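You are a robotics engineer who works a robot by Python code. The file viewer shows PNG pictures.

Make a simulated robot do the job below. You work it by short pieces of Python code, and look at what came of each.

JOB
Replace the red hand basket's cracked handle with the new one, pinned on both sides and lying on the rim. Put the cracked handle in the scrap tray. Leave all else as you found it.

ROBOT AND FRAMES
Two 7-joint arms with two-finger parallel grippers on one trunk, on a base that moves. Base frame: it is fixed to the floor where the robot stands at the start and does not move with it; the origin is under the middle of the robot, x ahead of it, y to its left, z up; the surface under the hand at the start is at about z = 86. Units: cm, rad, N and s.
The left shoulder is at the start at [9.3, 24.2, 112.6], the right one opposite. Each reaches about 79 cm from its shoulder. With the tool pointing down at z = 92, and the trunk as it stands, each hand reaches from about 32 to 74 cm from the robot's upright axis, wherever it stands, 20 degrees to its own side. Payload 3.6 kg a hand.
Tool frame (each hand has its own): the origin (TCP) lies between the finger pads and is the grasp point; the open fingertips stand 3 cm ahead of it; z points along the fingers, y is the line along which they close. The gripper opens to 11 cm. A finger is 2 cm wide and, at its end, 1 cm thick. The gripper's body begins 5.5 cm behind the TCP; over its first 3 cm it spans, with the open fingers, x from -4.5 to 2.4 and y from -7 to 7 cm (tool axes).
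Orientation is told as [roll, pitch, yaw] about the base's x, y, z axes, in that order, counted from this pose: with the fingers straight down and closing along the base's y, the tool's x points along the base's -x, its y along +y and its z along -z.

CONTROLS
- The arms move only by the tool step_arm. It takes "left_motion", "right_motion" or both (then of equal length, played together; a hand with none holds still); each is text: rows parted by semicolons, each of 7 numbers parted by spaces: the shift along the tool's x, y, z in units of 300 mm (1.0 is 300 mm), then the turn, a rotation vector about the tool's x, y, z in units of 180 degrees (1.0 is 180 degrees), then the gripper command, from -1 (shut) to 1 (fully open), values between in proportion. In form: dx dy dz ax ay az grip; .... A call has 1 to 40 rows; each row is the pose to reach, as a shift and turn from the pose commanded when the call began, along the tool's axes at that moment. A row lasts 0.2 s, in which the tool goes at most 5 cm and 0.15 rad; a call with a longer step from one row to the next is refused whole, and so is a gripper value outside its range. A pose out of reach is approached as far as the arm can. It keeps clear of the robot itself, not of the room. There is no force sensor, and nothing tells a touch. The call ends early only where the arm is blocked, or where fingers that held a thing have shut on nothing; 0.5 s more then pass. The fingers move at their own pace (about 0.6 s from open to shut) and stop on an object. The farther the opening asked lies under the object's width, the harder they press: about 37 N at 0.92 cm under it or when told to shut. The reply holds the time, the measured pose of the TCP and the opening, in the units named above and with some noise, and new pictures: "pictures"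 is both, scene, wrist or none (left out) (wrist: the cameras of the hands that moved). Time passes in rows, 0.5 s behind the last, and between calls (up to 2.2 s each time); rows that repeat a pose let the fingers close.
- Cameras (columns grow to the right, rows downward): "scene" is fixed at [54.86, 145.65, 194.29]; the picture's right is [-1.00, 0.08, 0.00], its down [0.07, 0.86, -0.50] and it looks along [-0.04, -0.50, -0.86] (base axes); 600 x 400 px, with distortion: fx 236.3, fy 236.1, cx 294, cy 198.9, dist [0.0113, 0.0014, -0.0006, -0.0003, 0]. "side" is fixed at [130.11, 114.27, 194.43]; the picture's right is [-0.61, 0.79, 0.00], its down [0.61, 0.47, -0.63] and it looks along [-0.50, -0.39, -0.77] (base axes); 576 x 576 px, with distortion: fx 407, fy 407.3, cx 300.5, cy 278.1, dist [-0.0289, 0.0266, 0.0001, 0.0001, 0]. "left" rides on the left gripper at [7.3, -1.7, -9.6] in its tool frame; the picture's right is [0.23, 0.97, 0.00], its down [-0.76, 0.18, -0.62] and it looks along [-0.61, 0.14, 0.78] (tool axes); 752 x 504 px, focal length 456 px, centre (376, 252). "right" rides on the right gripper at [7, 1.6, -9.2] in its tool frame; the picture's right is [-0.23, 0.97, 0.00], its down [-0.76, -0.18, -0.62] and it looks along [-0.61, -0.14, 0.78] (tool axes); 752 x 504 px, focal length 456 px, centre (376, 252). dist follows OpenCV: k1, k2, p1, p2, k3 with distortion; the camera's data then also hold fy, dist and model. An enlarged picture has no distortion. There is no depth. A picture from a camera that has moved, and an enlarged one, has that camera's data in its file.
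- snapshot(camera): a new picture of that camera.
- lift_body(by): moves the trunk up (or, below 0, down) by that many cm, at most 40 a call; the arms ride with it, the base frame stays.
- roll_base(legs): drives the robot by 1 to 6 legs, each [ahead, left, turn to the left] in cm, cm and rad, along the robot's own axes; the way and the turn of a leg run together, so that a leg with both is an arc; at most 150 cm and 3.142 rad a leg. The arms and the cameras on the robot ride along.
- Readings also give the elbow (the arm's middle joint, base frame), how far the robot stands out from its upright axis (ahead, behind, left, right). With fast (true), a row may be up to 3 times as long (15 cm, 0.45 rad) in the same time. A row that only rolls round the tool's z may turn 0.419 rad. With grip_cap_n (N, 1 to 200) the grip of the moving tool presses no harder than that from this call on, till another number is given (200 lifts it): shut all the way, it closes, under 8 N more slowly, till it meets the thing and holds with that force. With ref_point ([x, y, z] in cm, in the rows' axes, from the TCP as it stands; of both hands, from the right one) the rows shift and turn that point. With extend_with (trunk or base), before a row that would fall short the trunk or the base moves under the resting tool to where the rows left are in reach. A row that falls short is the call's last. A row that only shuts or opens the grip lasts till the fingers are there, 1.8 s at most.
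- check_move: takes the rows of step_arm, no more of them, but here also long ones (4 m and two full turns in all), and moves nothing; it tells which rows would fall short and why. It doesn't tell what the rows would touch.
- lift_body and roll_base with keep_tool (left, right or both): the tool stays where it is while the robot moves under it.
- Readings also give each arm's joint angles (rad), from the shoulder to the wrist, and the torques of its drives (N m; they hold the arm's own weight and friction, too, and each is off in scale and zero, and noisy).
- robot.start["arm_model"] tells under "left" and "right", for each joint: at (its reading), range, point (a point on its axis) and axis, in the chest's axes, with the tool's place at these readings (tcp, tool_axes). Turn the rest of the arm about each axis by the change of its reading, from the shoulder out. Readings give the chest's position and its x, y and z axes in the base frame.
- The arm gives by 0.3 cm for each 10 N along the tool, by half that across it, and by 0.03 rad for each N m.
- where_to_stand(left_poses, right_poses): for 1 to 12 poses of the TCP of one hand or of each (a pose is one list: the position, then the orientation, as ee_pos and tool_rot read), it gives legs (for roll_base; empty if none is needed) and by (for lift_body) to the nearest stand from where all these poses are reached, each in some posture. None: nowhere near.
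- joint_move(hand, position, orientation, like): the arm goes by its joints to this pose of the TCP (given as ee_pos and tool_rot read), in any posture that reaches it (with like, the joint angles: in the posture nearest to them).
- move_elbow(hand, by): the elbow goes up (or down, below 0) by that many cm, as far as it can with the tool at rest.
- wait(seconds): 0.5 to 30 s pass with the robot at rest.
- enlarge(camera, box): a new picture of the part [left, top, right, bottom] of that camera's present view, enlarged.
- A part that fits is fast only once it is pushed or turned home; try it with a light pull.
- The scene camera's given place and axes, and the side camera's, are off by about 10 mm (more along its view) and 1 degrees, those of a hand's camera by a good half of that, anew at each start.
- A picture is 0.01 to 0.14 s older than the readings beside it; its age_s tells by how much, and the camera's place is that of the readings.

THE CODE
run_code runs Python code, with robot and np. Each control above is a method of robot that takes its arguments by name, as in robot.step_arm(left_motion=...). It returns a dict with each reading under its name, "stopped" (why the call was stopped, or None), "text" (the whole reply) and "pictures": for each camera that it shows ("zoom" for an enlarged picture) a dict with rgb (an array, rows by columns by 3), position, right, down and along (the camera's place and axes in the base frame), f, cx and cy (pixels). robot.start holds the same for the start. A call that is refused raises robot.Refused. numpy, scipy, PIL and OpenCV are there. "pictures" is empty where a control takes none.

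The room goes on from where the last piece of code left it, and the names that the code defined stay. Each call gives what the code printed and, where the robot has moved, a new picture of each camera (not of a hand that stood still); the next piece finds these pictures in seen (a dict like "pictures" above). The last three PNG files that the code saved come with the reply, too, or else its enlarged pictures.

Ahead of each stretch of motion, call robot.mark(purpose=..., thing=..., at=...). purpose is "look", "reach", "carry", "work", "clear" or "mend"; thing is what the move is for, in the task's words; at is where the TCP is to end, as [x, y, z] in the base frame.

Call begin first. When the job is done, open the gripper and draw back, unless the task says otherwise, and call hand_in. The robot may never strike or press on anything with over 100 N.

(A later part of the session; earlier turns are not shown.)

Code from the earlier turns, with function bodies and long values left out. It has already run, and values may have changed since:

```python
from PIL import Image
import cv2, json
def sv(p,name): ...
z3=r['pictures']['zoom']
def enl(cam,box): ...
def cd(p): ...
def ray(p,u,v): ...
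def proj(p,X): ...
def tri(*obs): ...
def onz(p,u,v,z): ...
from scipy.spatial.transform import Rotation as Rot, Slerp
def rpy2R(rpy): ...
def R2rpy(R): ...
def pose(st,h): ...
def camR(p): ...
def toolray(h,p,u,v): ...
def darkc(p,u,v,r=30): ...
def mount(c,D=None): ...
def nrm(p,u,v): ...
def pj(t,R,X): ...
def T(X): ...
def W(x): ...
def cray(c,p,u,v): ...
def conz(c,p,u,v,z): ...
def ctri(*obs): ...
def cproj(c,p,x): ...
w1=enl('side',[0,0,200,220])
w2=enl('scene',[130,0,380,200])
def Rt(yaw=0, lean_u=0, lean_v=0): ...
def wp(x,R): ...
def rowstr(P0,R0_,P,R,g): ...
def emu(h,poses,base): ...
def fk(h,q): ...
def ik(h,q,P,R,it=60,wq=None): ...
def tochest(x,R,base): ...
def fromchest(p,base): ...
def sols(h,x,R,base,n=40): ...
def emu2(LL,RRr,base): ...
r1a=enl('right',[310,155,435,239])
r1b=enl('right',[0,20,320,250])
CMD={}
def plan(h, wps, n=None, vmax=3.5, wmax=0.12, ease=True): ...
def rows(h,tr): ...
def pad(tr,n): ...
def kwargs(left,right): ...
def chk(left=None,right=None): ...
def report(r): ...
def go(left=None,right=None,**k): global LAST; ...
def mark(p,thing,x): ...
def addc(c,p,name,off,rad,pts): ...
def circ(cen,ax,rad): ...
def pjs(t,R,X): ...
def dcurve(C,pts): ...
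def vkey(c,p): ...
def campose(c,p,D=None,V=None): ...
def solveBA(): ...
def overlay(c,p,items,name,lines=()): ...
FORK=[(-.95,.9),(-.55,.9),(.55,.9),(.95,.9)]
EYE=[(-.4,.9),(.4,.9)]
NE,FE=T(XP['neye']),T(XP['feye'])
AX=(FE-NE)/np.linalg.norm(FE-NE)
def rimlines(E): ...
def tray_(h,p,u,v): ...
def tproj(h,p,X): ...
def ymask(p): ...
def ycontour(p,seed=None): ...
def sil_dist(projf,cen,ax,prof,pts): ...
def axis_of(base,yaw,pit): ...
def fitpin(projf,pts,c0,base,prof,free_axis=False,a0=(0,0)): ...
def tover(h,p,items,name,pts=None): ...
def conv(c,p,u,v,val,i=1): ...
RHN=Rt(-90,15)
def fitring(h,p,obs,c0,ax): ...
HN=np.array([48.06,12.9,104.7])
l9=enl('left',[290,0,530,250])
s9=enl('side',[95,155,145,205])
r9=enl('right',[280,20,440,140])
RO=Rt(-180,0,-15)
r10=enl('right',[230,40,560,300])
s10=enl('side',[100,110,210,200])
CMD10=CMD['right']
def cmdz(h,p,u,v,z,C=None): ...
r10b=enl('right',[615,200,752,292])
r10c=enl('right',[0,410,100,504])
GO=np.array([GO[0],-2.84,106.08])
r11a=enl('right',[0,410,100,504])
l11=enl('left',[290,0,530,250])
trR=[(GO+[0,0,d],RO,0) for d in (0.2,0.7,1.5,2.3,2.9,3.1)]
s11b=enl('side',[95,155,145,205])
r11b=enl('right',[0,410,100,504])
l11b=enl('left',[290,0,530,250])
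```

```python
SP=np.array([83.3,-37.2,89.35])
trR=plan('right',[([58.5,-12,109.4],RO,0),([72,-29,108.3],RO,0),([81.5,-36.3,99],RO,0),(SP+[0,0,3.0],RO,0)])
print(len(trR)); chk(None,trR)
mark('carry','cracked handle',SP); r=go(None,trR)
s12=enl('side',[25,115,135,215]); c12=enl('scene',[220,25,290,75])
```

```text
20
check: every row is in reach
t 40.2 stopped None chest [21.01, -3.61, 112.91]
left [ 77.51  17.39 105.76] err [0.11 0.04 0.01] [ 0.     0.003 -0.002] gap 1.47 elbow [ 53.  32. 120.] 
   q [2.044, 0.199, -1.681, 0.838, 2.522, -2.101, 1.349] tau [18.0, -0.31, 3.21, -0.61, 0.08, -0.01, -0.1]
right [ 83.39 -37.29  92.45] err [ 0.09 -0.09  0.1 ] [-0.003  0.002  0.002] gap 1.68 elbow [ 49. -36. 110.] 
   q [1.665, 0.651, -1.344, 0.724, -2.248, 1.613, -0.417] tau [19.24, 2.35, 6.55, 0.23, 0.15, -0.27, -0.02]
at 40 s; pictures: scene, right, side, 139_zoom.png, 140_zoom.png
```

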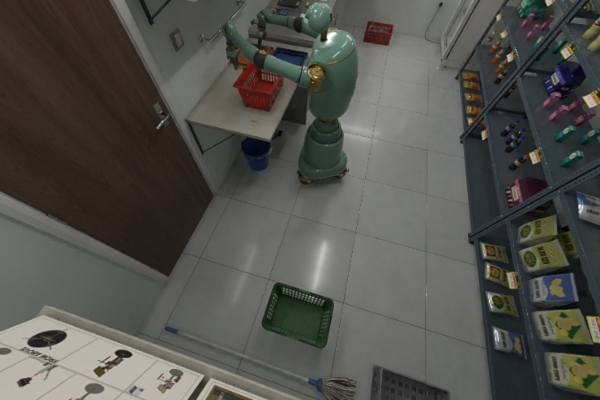

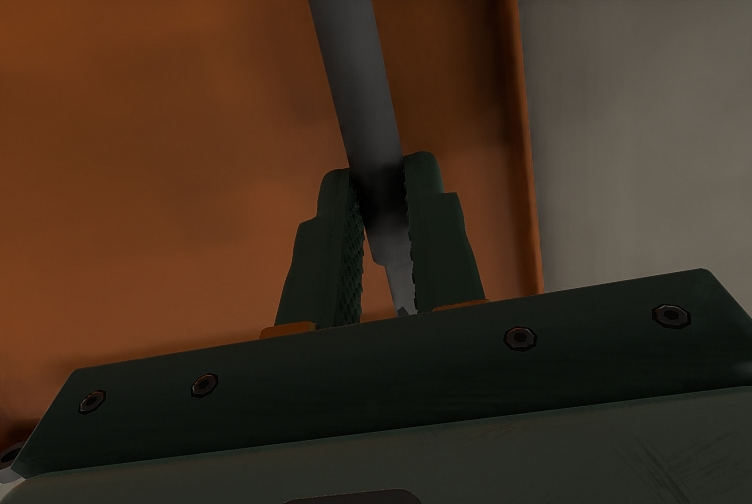

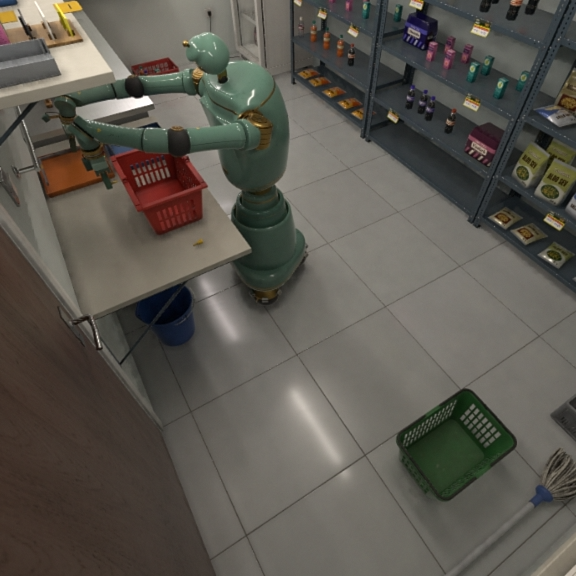

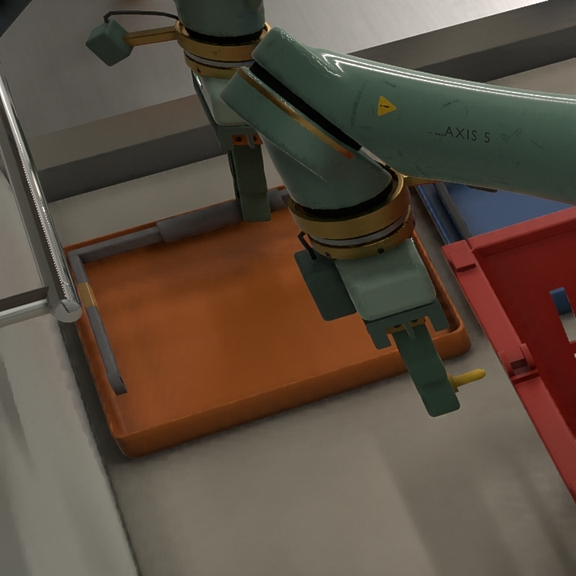

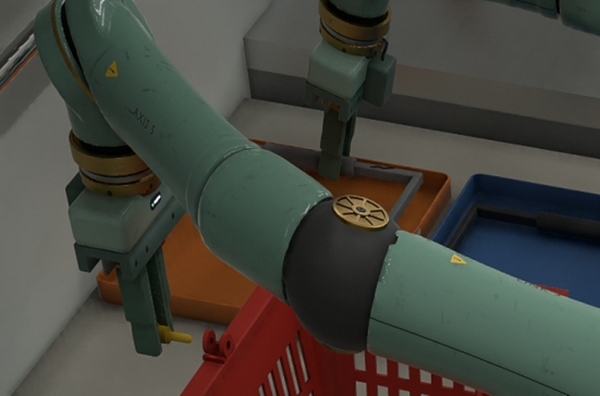

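```python
print('far eye',conz('side',s12,118,384,90.1),'far corner',conz('side',s12,74,259,90.2))
print('tray far wall',conz('side',s12,64,249,87.8),conz('side',s12,113,432,87.8),conz('side',z3,40,340,87.8))
print('tray near wall',conz('side',s12,463,326,87.8),conz('side',s12,420,250,87.8),conz('side',z3,262,222,87.8),conz('right',r1a,300,403,87.8))
print('near corner',conz('scene',c12,417,176,90.2),'tray',conz('scene',c12,449,177,87.8))
print('right wall',cmdz('right',seen['right'],512,10,87.8),cmdz('right',seen['right'],537,285,87.8),'left wall',conz('side',s12,280,386,87.8))
```

```text
far eye [ 98.4  -16.69  90.1 ] far corner [ 98.5  -36.22  90.2 ]
tray far wall [ 99.42 -42.59  87.8 ] [100.25 -14.23  87.8 ] [100.23 -29.16  87.8 ]
tray near wall [ 72.94 -13.74  87.8 ] [ 73.2  -26.51  87.8 ] [ 72.94 -40.29  87.8 ] [ 73.08 -18.96  87.8 ]
near corner [ 74.63 -37.03  90.2 ] tray [ 73.11 -42.3   87.8 ]
right wall [ 88.51 -42.37  87.8 ] [ 78.37 -42.27  87.8 ] left wall [ 87.7 -13.4  87.8]
at 40 s; pictures: none, as the robot has not moved
```

```python
SP=np.array([83.42,-37.2,89.3])
trR=[(SP+[0,0,d],RO,0) for d in (2.5,1.5,0.6,0.15,0)]+[(SP,RO,3.8)]
mark('carry','cracked handle',SP); r=go(None,trR)
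print('new near eye inner face',conz('right',r10b,197,212,87.0),cmdz('right',r10b,197,212,87.0,CMD10),'far eye inner face',conz('right',r1a,252,147,87.0))
print('grip',conz('right',r1b,282,306,87.0),conz('right',r1b,141,76,87.0), 'corner',conz('right',r1b,364,446,87.4))
print('near leg',[cmdz('right',r10b,u,v,87.45,CMD10) for u,v in [(285,238),(750,166)]])
print('far leg',conz('right',r1a,200,195,87.45),conz('right',r1b,520,413,87.45))
r13=enl('right',[230,40,560,300]); s13=enl('side',[25,115,135,215])
```

```text
t 41.6 stopped None chest [20.97, -3.6, 112.92]
left [ 77.47  17.39 105.76] err [0.07 0.03 0.01] [ 0.     0.003 -0.002] gap 1.47 elbow [ 53.  32. 120.] 
   q [2.042, 0.199, -1.681, 0.838, 2.522, -2.101, 1.349] tau [18.6, 0.29, 3.38, -0.81, 0.06, 0.02, -0.15]
right [ 83.48 -37.08  89.57] err [0.06 0.12 0.27] [-0.002 -0.002  0.002] gap 3.75 elbow [ 50. -36. 109.] 
   q [1.609, 0.635, -1.326, 0.698, -2.236, 1.543, -0.398] tau [16.89, 1.74, 5.59, 0.51, 0.46, 0.01, -0.06]
new near eye inner face [ 45.72 -18.84  87.  ] [ 45.71 -18.74  87.  ] far eye inner face [ 68.6  -18.64  87.  ]
grip [ 61.87 -38.62  87.  ] [ 52.26 -38.6   87.  ] corner [ 69.06 -38.53  87.4 ]
near leg [array([ 45.36, -19.6 ,  87.45]), array([ 45.26, -25.07,  87.45])]
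far leg [ 69.03 -19.6   87.45] [ 68.97 -30.6   87.45]
at 42 s; pictures: scene, right, side, 143_zoom.png, 144_zoom.png
```

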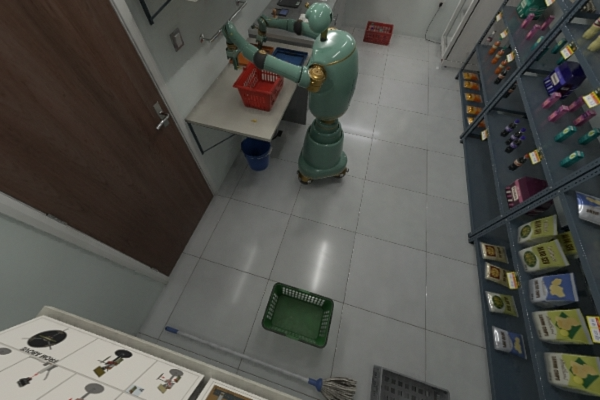

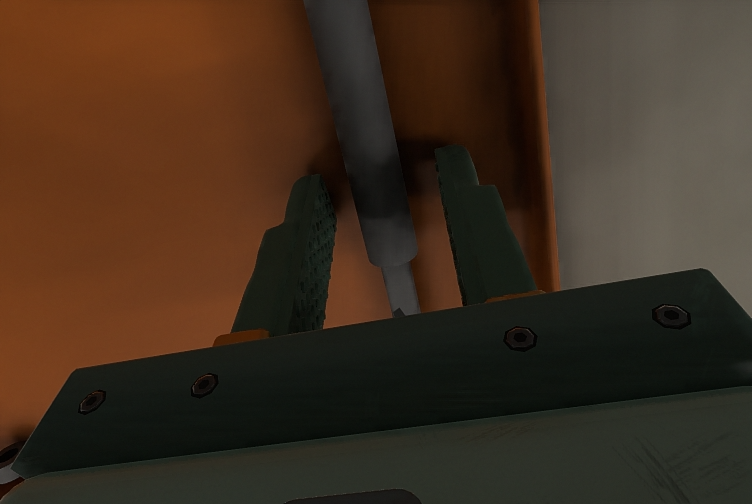

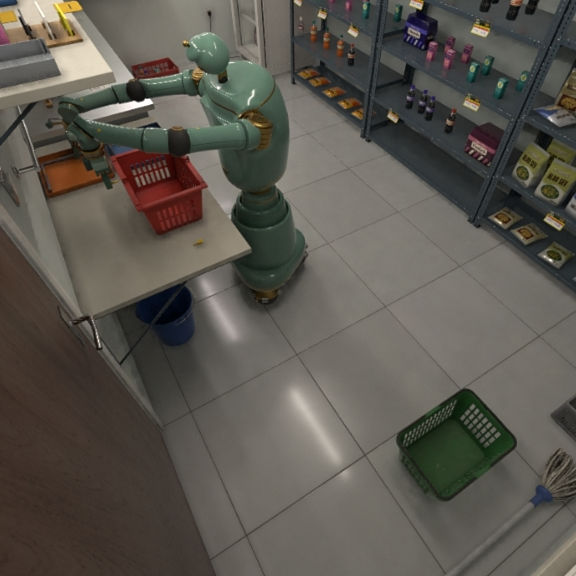

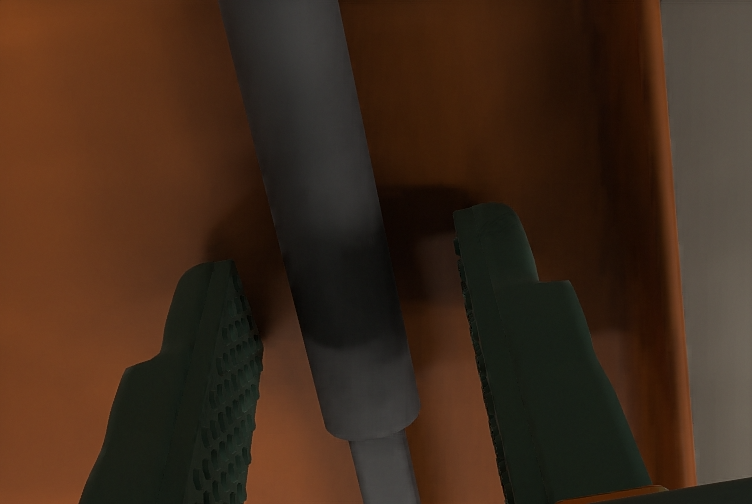

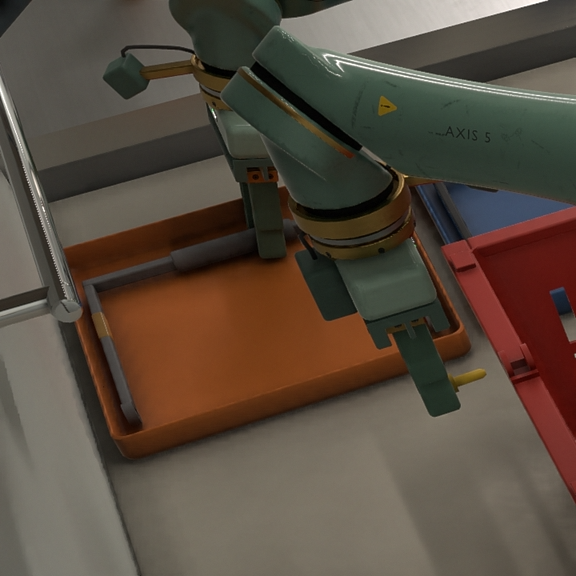

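```python
GNW=np.array([53.92,-38.7,89.45])
trR=plan('right',[(SP+[-.4,0,2.6],RO,4.0),([78,-37.5,94.3],RO,4.0),([58.5,-38.6,94.3],RO,4.0),(GNW+[0.2,0,2.4],RO,4.0),(GNW+[0,0,0.15],RO,3.8)])
print(len(trR)); t=robot.check_move(**kwargs(None,trR))['text']; print(t)
if t.startswith('every'):
    mark('reach','new handle',GNW); r=go(None,trR)
    r14=enl('right',[230,40,560,300]); r14b=enl('right',[0,410,100,504])
    Image.fromarray(np.clip(r14['rgb']*2.2,0,255).astype(np.uint8)).save('o1.png')
    Image.fromarray(np.clip(np.hstack([r11b['rgb'][:,:376],r14b['rgb'][:,:376]])*2.2,0,255).astype(np.uint8)).save('o3.png')
```

```text
14
every row is in reach
t 44.8 stopped None chest [21.02, -3.67, 113.03]
left [ 77.47  17.38 105.79] err [0.07 0.02 0.04] [ 0.     0.003 -0.002] gap 1.47 elbow [ 53.  32. 120.] 
   q [2.04, 0.197, -1.681, 0.836, 2.519, -2.098, 1.346] tau [17.48, 0.36, 2.83, -0.48, 0.09, -0.03, -0.13]
right [ 53.89 -38.88  89.76] err [-0.03 -0.18  0.16] [ 0.001  0.004 -0.001] gap 3.75 elbow [ 23. -51. 113.] 
   q [1.342, 1.662, -1.33, 2.192, -2.189, 1.389, 0.195] tau [6.91, 5.56, 8.2, -0.93, 0.16, -0.21, -0.12]
at 45 s; pictures: scene, right, side, o1.png, o3.png
```

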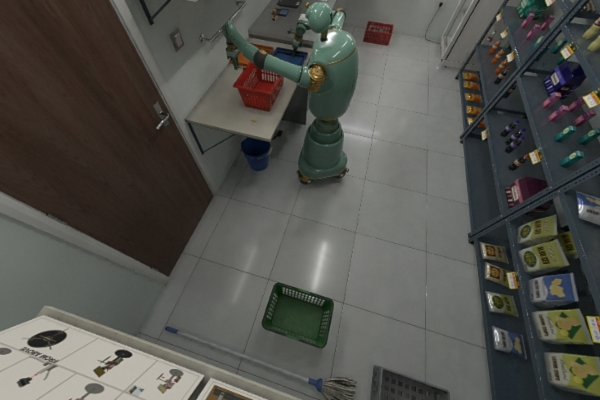

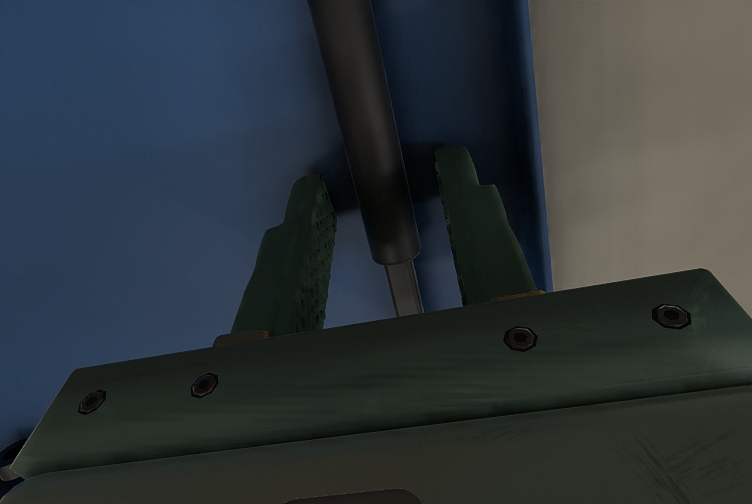

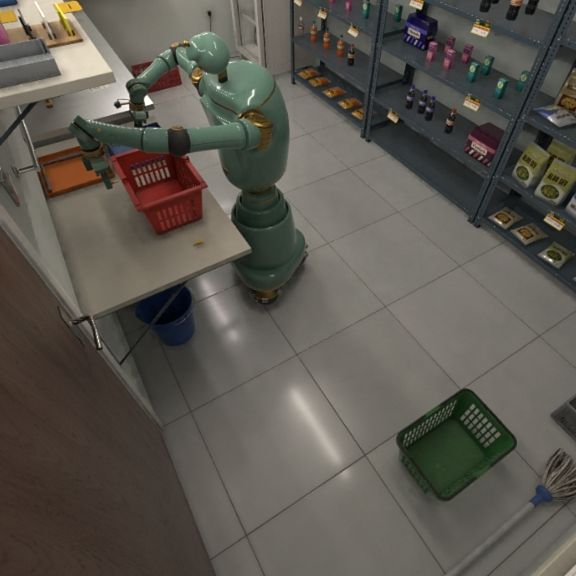

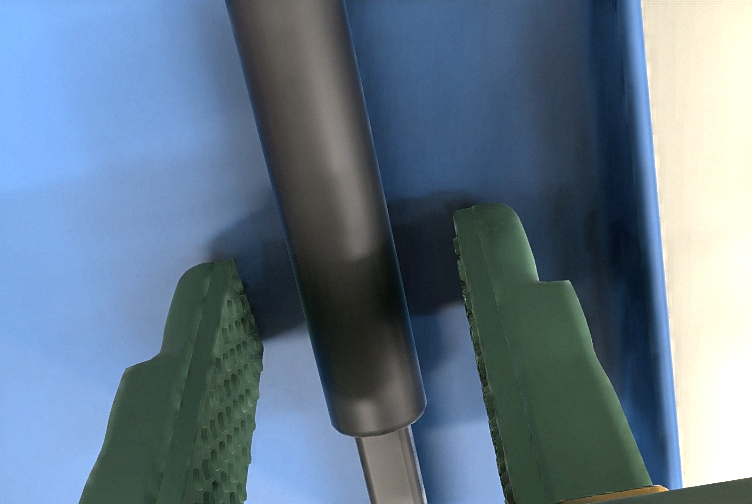

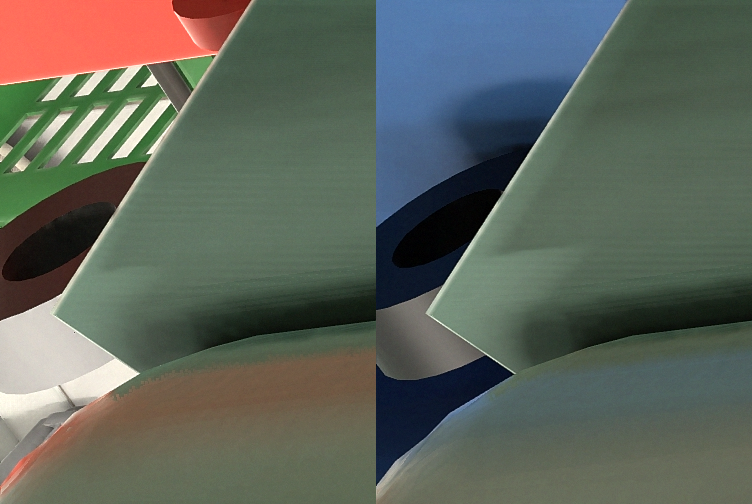

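```python
GNW=np.array([53.92,-38.72,89.4])
mark('reach','new handle',GNW); r=go(None,[(GNW,RO,3.0),(GNW,RO,0)])
if 1.5<r['right_finger_gap']<1.85:
    trR=plan('right',[(GNW+[0,0,3],RO,0),([54.4,-36.5,101],RO,0),([55.6,-27,108.8],RO,0),([56.6,-8,109.3],RO,0),(GO+[0,0,2.6],RO,0)])
    t=robot.check_move(**kwargs(None,trR))['text']; print(len(trR),t)
    if t.startswith('every'):
        mark('carry','new handle',GO); r=go(None,trR)
        s15=enl('side',[95,155,145,205]); r15b=enl('right',[0,410,100,504]); l15=enl('left',[290,0,530,250])
        overlay('side',s15,[(FE+[0,0,2.6],AX,EYE,(0,255,0)),(FE,AX,FORK[::3],(0,255,0))],'o1.png')
        Image.fromarray(np.clip(l15['rgb']*2.0,0,255).astype(np.uint8)).save('o2.png'); Image.fromarray(np.clip(np.hstack([r11b['rgb'][:,:376],r15b['rgb'][:,:376]])*2.2,0,255).astype(np.uint8)).save('o3.png')
```

```text
t 45.5 stopped None chest [21.01, -3.65, 113.04]
left [ 77.46  17.4  105.78] err [0.06 0.04 0.03] [ 0.     0.003 -0.002] gap 1.47 elbow [ 53.  32. 120.] 
   q [2.039, 0.197, -1.682, 0.836, 2.519, -2.098, 1.346] tau [17.4, -0.32, 3.28, -0.46, 0.08, 0.02, -0.08]
right [ 54.   -38.69  89.62] err [0.08 0.03 0.22] [-0.005  0.001 -0.001] gap 1.7 elbow [ 23. -51. 113.] 
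   q [1.34, 1.658, -1.33, 2.196, -2.203, 1.391, 0.202] tau [6.24, 5.89, 7.34, -0.86, 0.1, 0.0, -0.08]
19 every row is in reach
t 49.6 stopped None chest [21.0, -3.56, 112.96]
left [ 77.5   17.39 105.76] err [0.1  0.03 0.01] [ 0.     0.003 -0.002] gap 1.47 elbow [ 53.  32. 120.] 
   q [2.042, 0.197, -1.681, 0.838, 2.522, -2.101, 1.349] tau [17.57, 0.35, 3.19, -0.82, 0.07, -0.03, -0.14]
right [ 56.67  -3.   108.86] err [-0.   -0.16  0.18] [-0.001  0.004  0.001] gap 1.7 elbow [ 51. -31. 119.] 
   q [1.962, 0.449, -1.26, 2.04, -2.377, 2.347, 0.724] tau [14.99, 0.6, 8.52, -2.76, -0.04, -0.15, -0.03]
at 50 s; pictures: scene, right, side, o1.png, o2.png, o3.png
```

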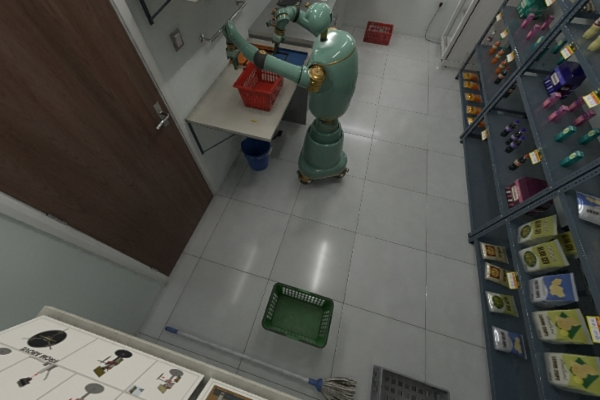

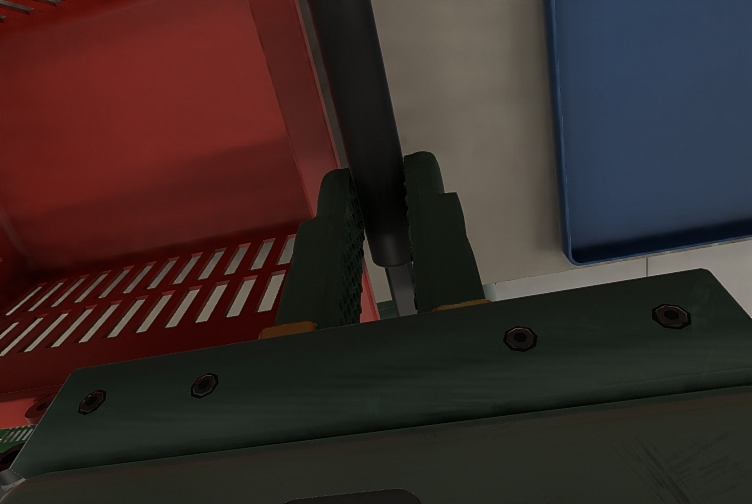

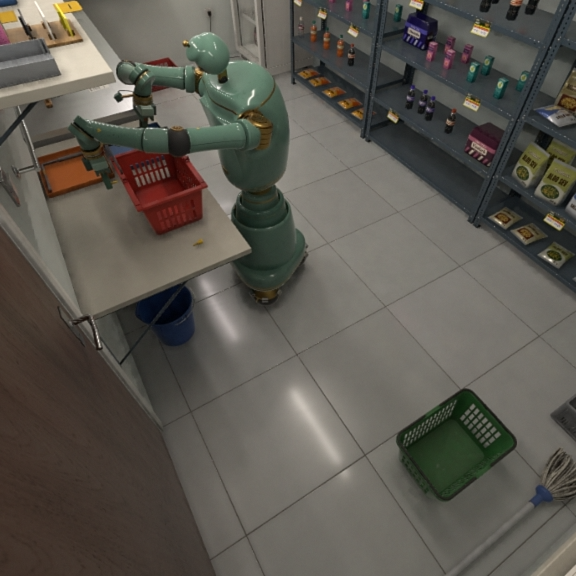

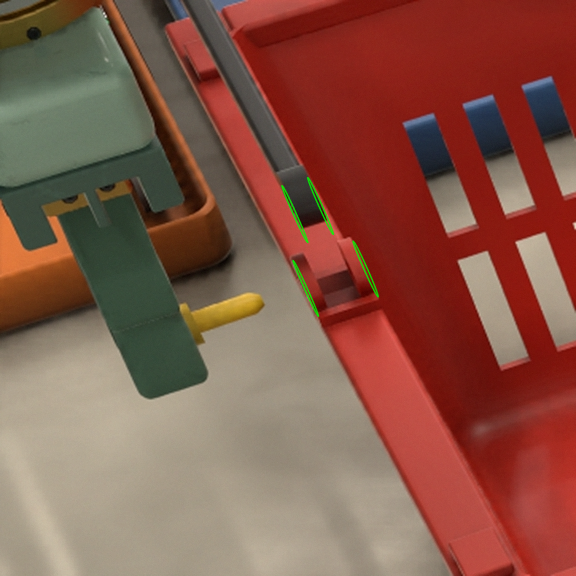

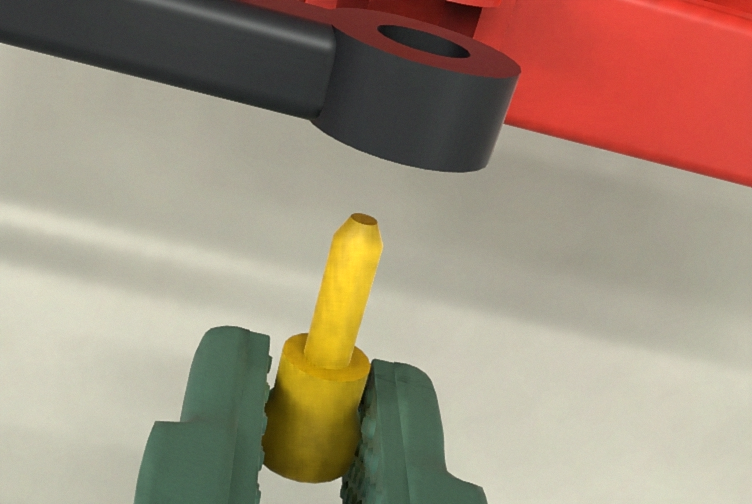

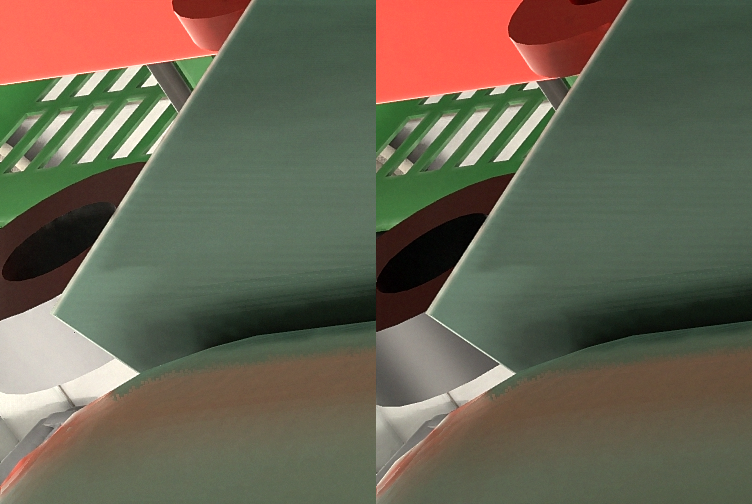

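```python
ex=[1,0,0]
print('fork',fitring('left',l11,[(-.95,.9,[(315,103),(340,124),(380,139),(420,146),(452,142)]),(-.55,.9,[(320,66),(350,89),(390,103),(430,109),(462,106)])],[5.6,0,2.1],ex))
print('old lifted',fitring('left',l11b,[(.4,.9,[(345,52),(370,73),(420,94),(480,106),(525,104),(535,93),(510,68),(460,45),(400,33),(355,33)]),(-.4,.9,[(325,148),(360,176),(410,194),(460,201),(498,195)])],[5.6,0,-1],ex))
print('new',fitring('left',l15,[(.4,.9,[(333,25),(360,46),(410,68),(470,80),(510,78),(520,68),(495,45),(450,24),(395,11),(345,9)]),(-.4,.9,[(313,120),(345,146),(395,165),(445,172),(484,166)])],[5.6,0,-1],ex))
s15b=enl('side',[108,160,140,192]); c15=enl('scene',[232,58,256,76]); r15c=enl('right',[0,380,100,504])
overlay('side',s15b,[(FE+[0,0,2.9],AX,EYE,(0,255,0)),(FE,AX,FORK,(0,255,0))],'o1.png')
overlay('scene',c15,[(FE+[0,0,2.9],AX,EYE,(0,255,0)),(FE,AX,FORK[::3],(0,255,0))],'o2.png')
Image.fromarray(np.clip(r15c['rgb']*2.2,0,255).astype(np.uint8)).save('o3.png')
```

```text
fork (array([ 5.491, -0.117,  2.433]), np.float64(0.83))
old lifted (array([ 5.517, -0.231, -0.986]), np.float64(2.95))
new (array([ 5.614, -0.346, -0.624]), np.float64(2.94))
at 50 s; pictures: o1.png, o2.png, o3.png
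```

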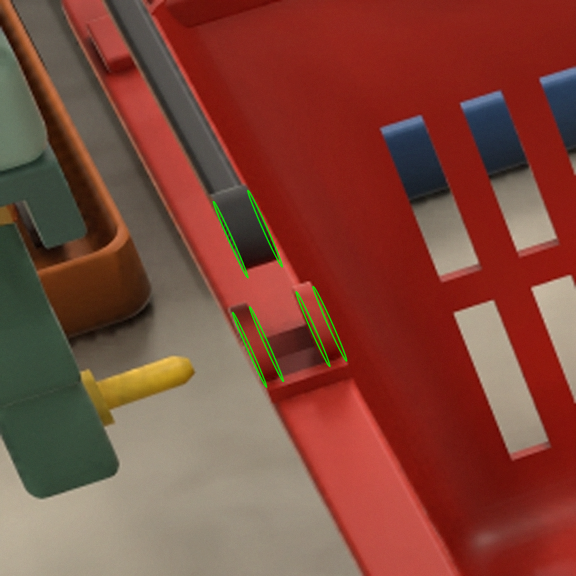

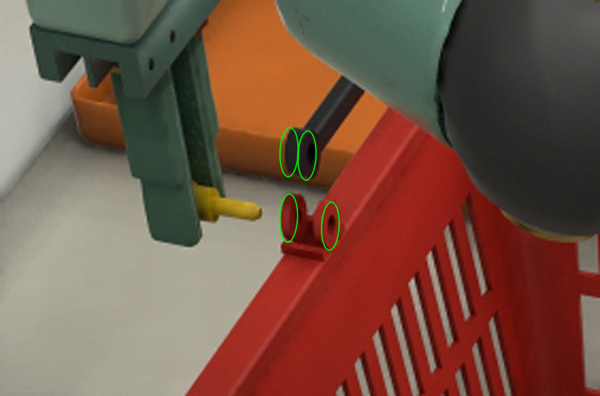

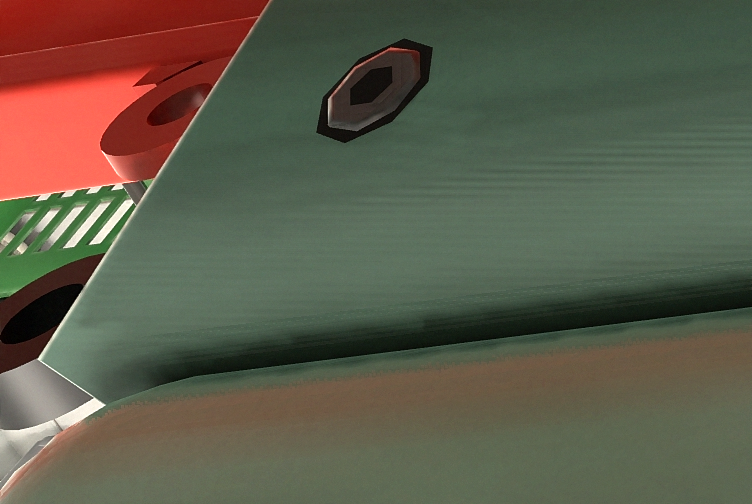

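```python
RO2=Rot.from_rotvec([-0.008,0,0]).as_matrix()@RO; GO2=GO+[0.07,0.15,0]
trR=[(GO+[0.04,0.09,2.45],Rot.from_rotvec([-0.004,0,0]).as_matrix()@RO,0)]+[(GO2+[0,0,d],RO2,0) for d in (2.2,1.85,1.5,1.25)]
mark('carry','new handle',GO2); r=go(None,trR)
l16=enl('left',[290,0,530,250]); s16n=enl('side',[172,142,204,174]); s16f=enl('side',[108,160,140,192])
Image.fromarray(np.clip(l16['rgb']*2.0,0,255).astype(np.uint8)).save('o1.png')
overlay('side',s16n,[(NE+[0,0,1.25],AX,EYE,(0,255,0))],'o2.png'); overlay('side',s16f,[(FE+[0,0,1.25],AX,EYE,(0,255,0))],'o3.png')
```

```text
t 51.0 stopped None chest [20.99, -3.56, 112.96]
left [ 77.49  17.4  105.76] err [0.09 0.04 0.01] [ 0.     0.003 -0.002] gap 1.47 elbow [ 53.  32. 120.] 
   q [2.042, 0.199, -1.681, 0.838, 2.522, -2.101, 1.349] tau [18.12, 0.08, 3.01, -1.01, 0.04, -0.06, -0.1]
right [ 56.72  -2.77 107.28] err [-0.02 -0.08 -0.05] [-0.001  0.003  0.001] gap 1.7 elbow [ 52. -30. 118.] 
   q [1.934, 0.443, -1.283, 2.054, -2.4, 2.327, 0.745] tau [14.34, 1.51, 8.39, -2.31, -0.1, -0.19, -0.05]
at 51 s; pictures: scene, right, side, o1.png, o2.png, o3.png
```

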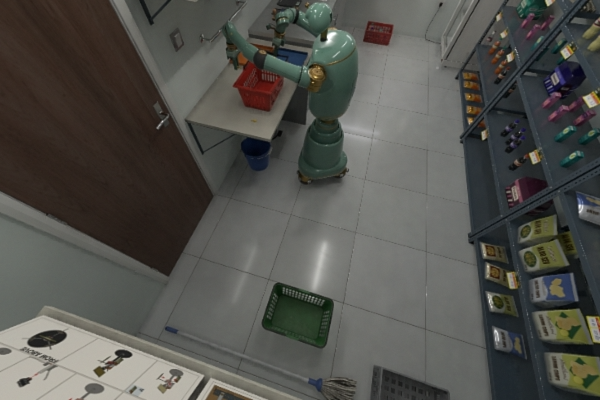

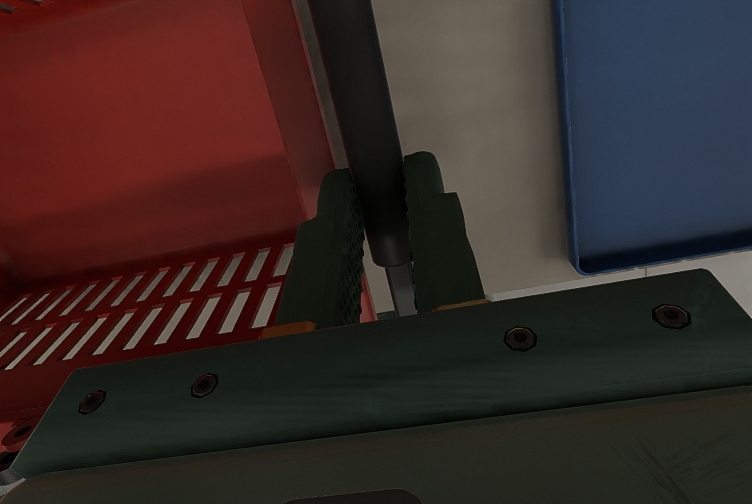

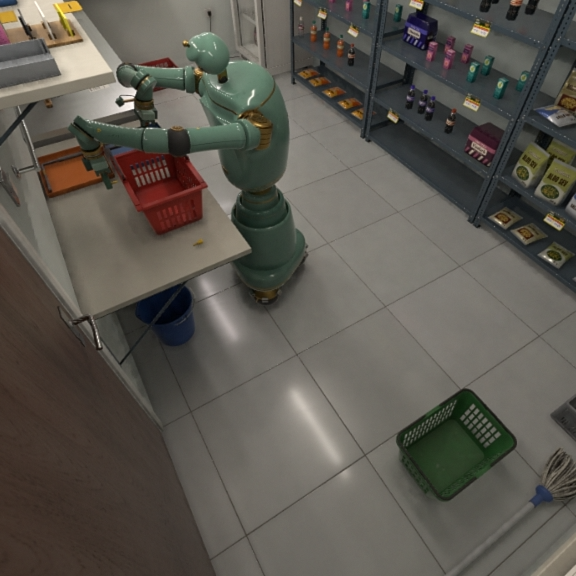

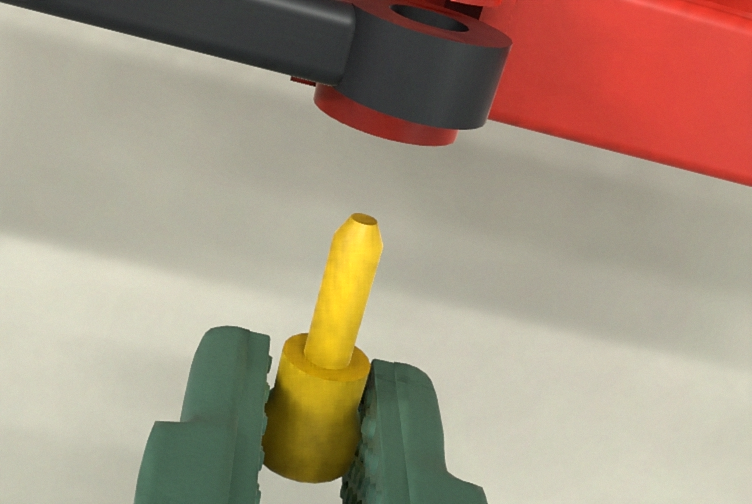

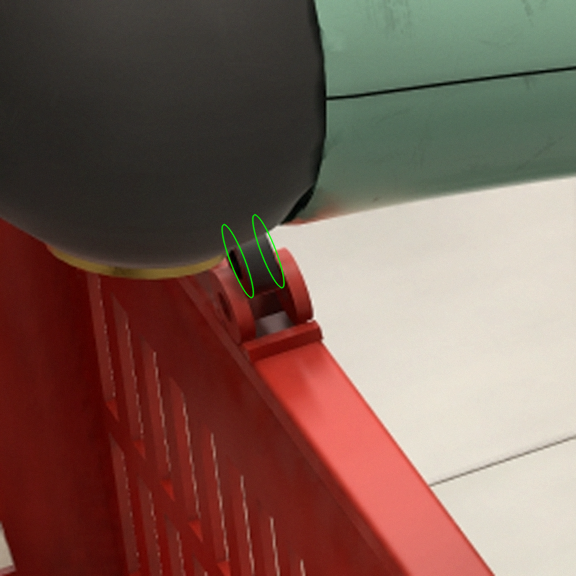

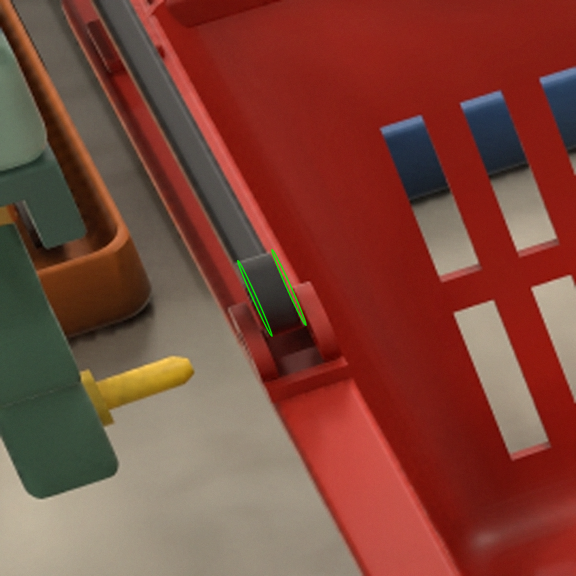

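```python
GO3=GO2+[0,-0.04,0.03]
trR=[(GO3+[0,0,d],RO2,0) for d in (0.95,0.6,0.3,0.08,0)]+[(GO3,RO2,3.6)]
mark('carry','new handle',GO3); r=go(None,trR)
l17=enl('left',[290,0,530,250]); s17n=enl('side',[172,142,204,174]); s17f=enl('side',[108,164,140,196]); r17=enl('right',[0,410,100,504])
def br(p,k=1.8): return np.clip(np.asarray(p['rgb'])*float(k),0,255).astype(np.uint8)
Image.fromarray(np.vstack([br(l11)[:260],br(l17)[:260]])).save('o1.png'); Image.fromarray(np.hstack([br(s17f),br(s17n)])).save('o2.png'); Image.fromarray(np.hstack([br(r10c,2.5)[:,:376],br(r17,2.5)[:,:376]])).save('o3.png')
```

```text
t 52.5 stopped None chest [20.98, -3.55, 112.96]
left [ 77.48  17.39 105.77] err [0.08 0.04 0.02] [ 0.     0.003 -0.002] gap 1.47 elbow [ 53.  32. 120.] 
   q [2.042, 0.199, -1.681, 0.838, 2.522, -2.101, 1.349] tau [17.67, -0.31, 3.32, -0.64, 0.08, -0.09, -0.11]
right [ 56.73  -2.7  106.08] err [-0.02  0.03 -0.03] [0.001 0.003 0.001] gap 3.58 elbow [ 52. -31. 117.] 
   q [1.906, 0.45, -1.293, 2.072, -2.416, 2.309, 0.763] tau [14.67, 0.48, 7.62, -2.53, 0.05, -0.03, -0.1]
at 53 s; pictures: scene, right, side, o1.png, o2.png, o3.png
```

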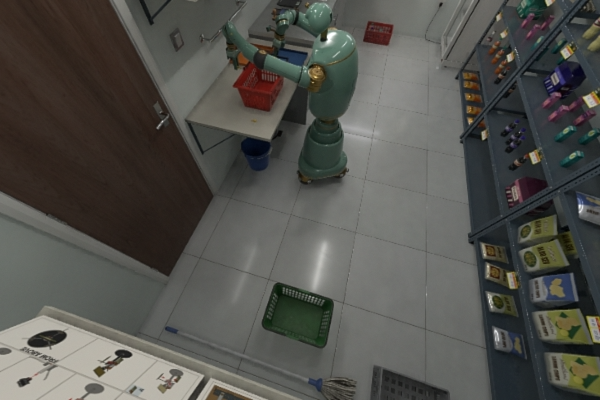

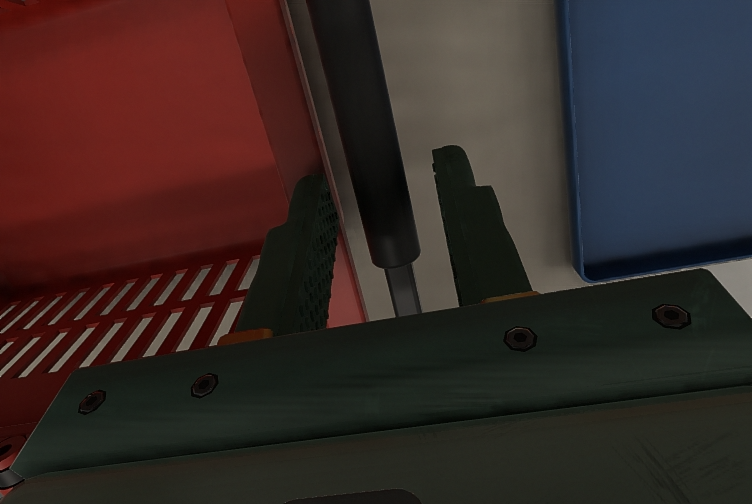

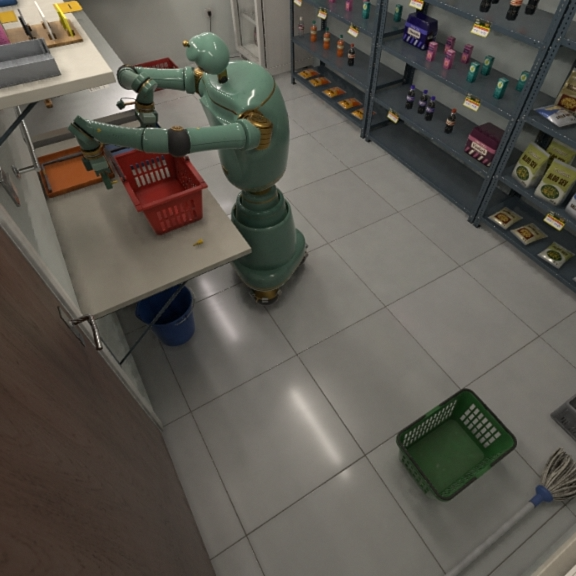

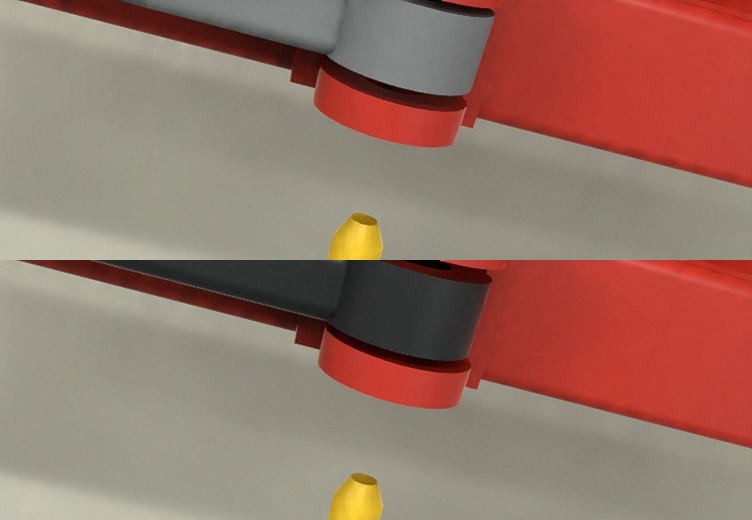

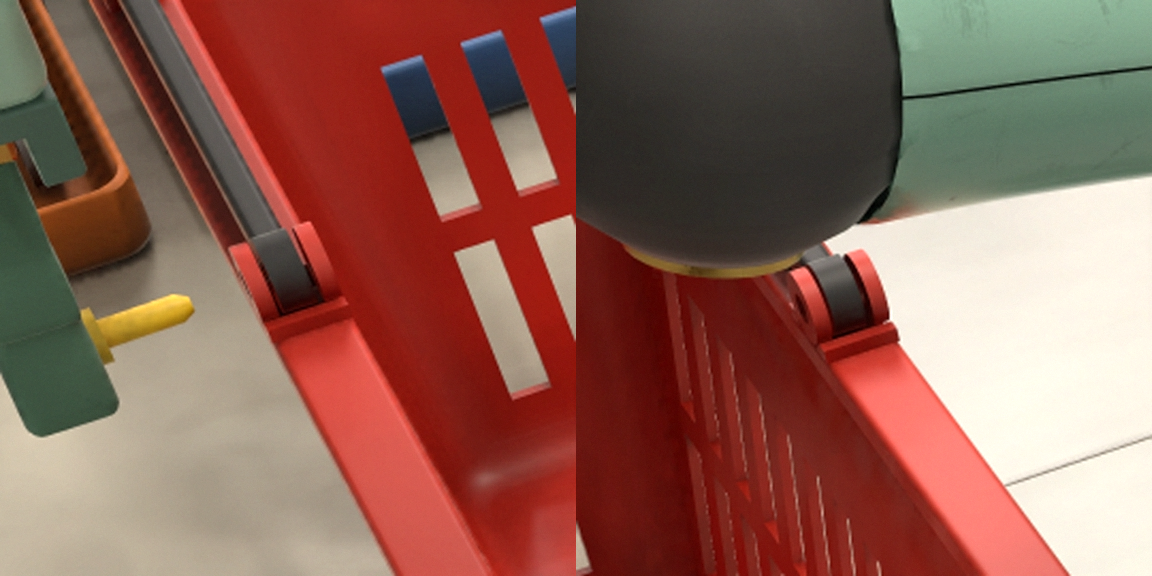

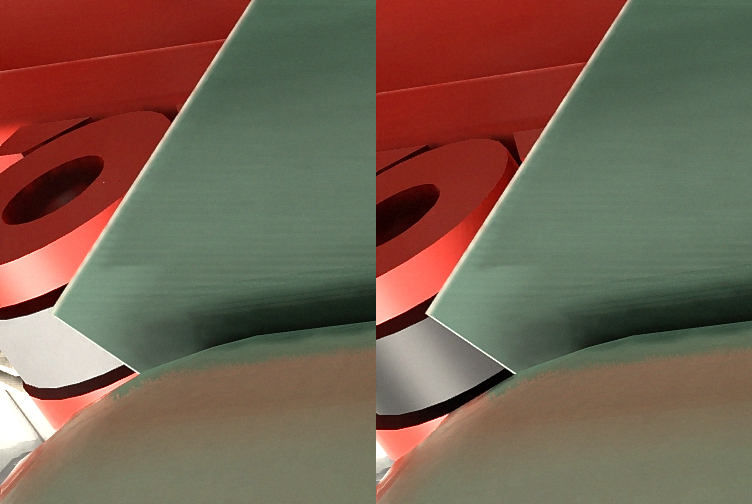

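```python
trR=plan('right',[(GO3-3*RO[:,2],RO,4.0),([51.5,6,110.3],Rt(-135,7,-7),4.2),([48.1,12.0,108.6],RHN,4.2),(HN,RHN,3.4)])+[(HN,RHN,0)]
chk(None,trR); mark('reach','basket rim',HN); r=go(None,trR)
l18=enl('left',[290,0,530,250]); r18=enl('right',[280,20,440,140]); s18=enl('side',[95,155,145,205])
Image.fromarray(np.vstack([br(l9)[:260],br(l18)[:260]])).save('o1.png'); Image.fromarray(np.hstack([br(r9)[:,120:620],br(r18)[:,120:620]])).save('o2.png'); Image.fromarray(np.hstack([br(s9),br(s18)])).save('o3.png')
def shift(a,b,box,m=25):
    x0,y0,x1,y1=box; A=np.asarray(a['rgb']).astype(np.float32); B=np.asarray(b['rgb']).astype(np.float32)
    res=cv2.matchTemplate(B[y0-m:y1+m,x0-m:x1+m],A[y0:y1,x0:x1],cv2.TM_CCOEFF_NORMED); _,v,_,l=cv2.minMaxLoc(res); return l[0]-m,l[1]-m,round(v,3)
print(shift(l9,l18,(300,100,490,155)),shift(l9,l18,(320,205,400,270)))
```

```text
check: every row is in reach
t 57.4 stopped None chest [21.0, -3.55, 112.95]
left [ 77.49  17.41 105.77] err [0.09 0.05 0.02] [ 0.     0.003 -0.002] gap 1.47 elbow [ 53.  32. 120.] 
   q [2.042, 0.199, -1.681, 0.838, 2.522, -2.101, 1.349] tau [17.34, -0.03, 3.62, -0.71, 0.07, -0.03, -0.04]
right [ 48.07  12.83 104.77] err [ 0.01 -0.07  0.07] [-0.003 -0.001  0.   ] gap 1.84 elbow [ 54. -20. 116.] 
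   q [1.843, 0.077, -1.278, 1.936, -2.103, 1.922, -0.307] tau [14.24, 1.72, 8.89, -2.02, 0.18, -0.2, -0.07]
(3, 11, 0.983) (0, 0, 0.996)
at 57 s; pictures: scene, right, side, o1.png, o2.png, o3.png
```

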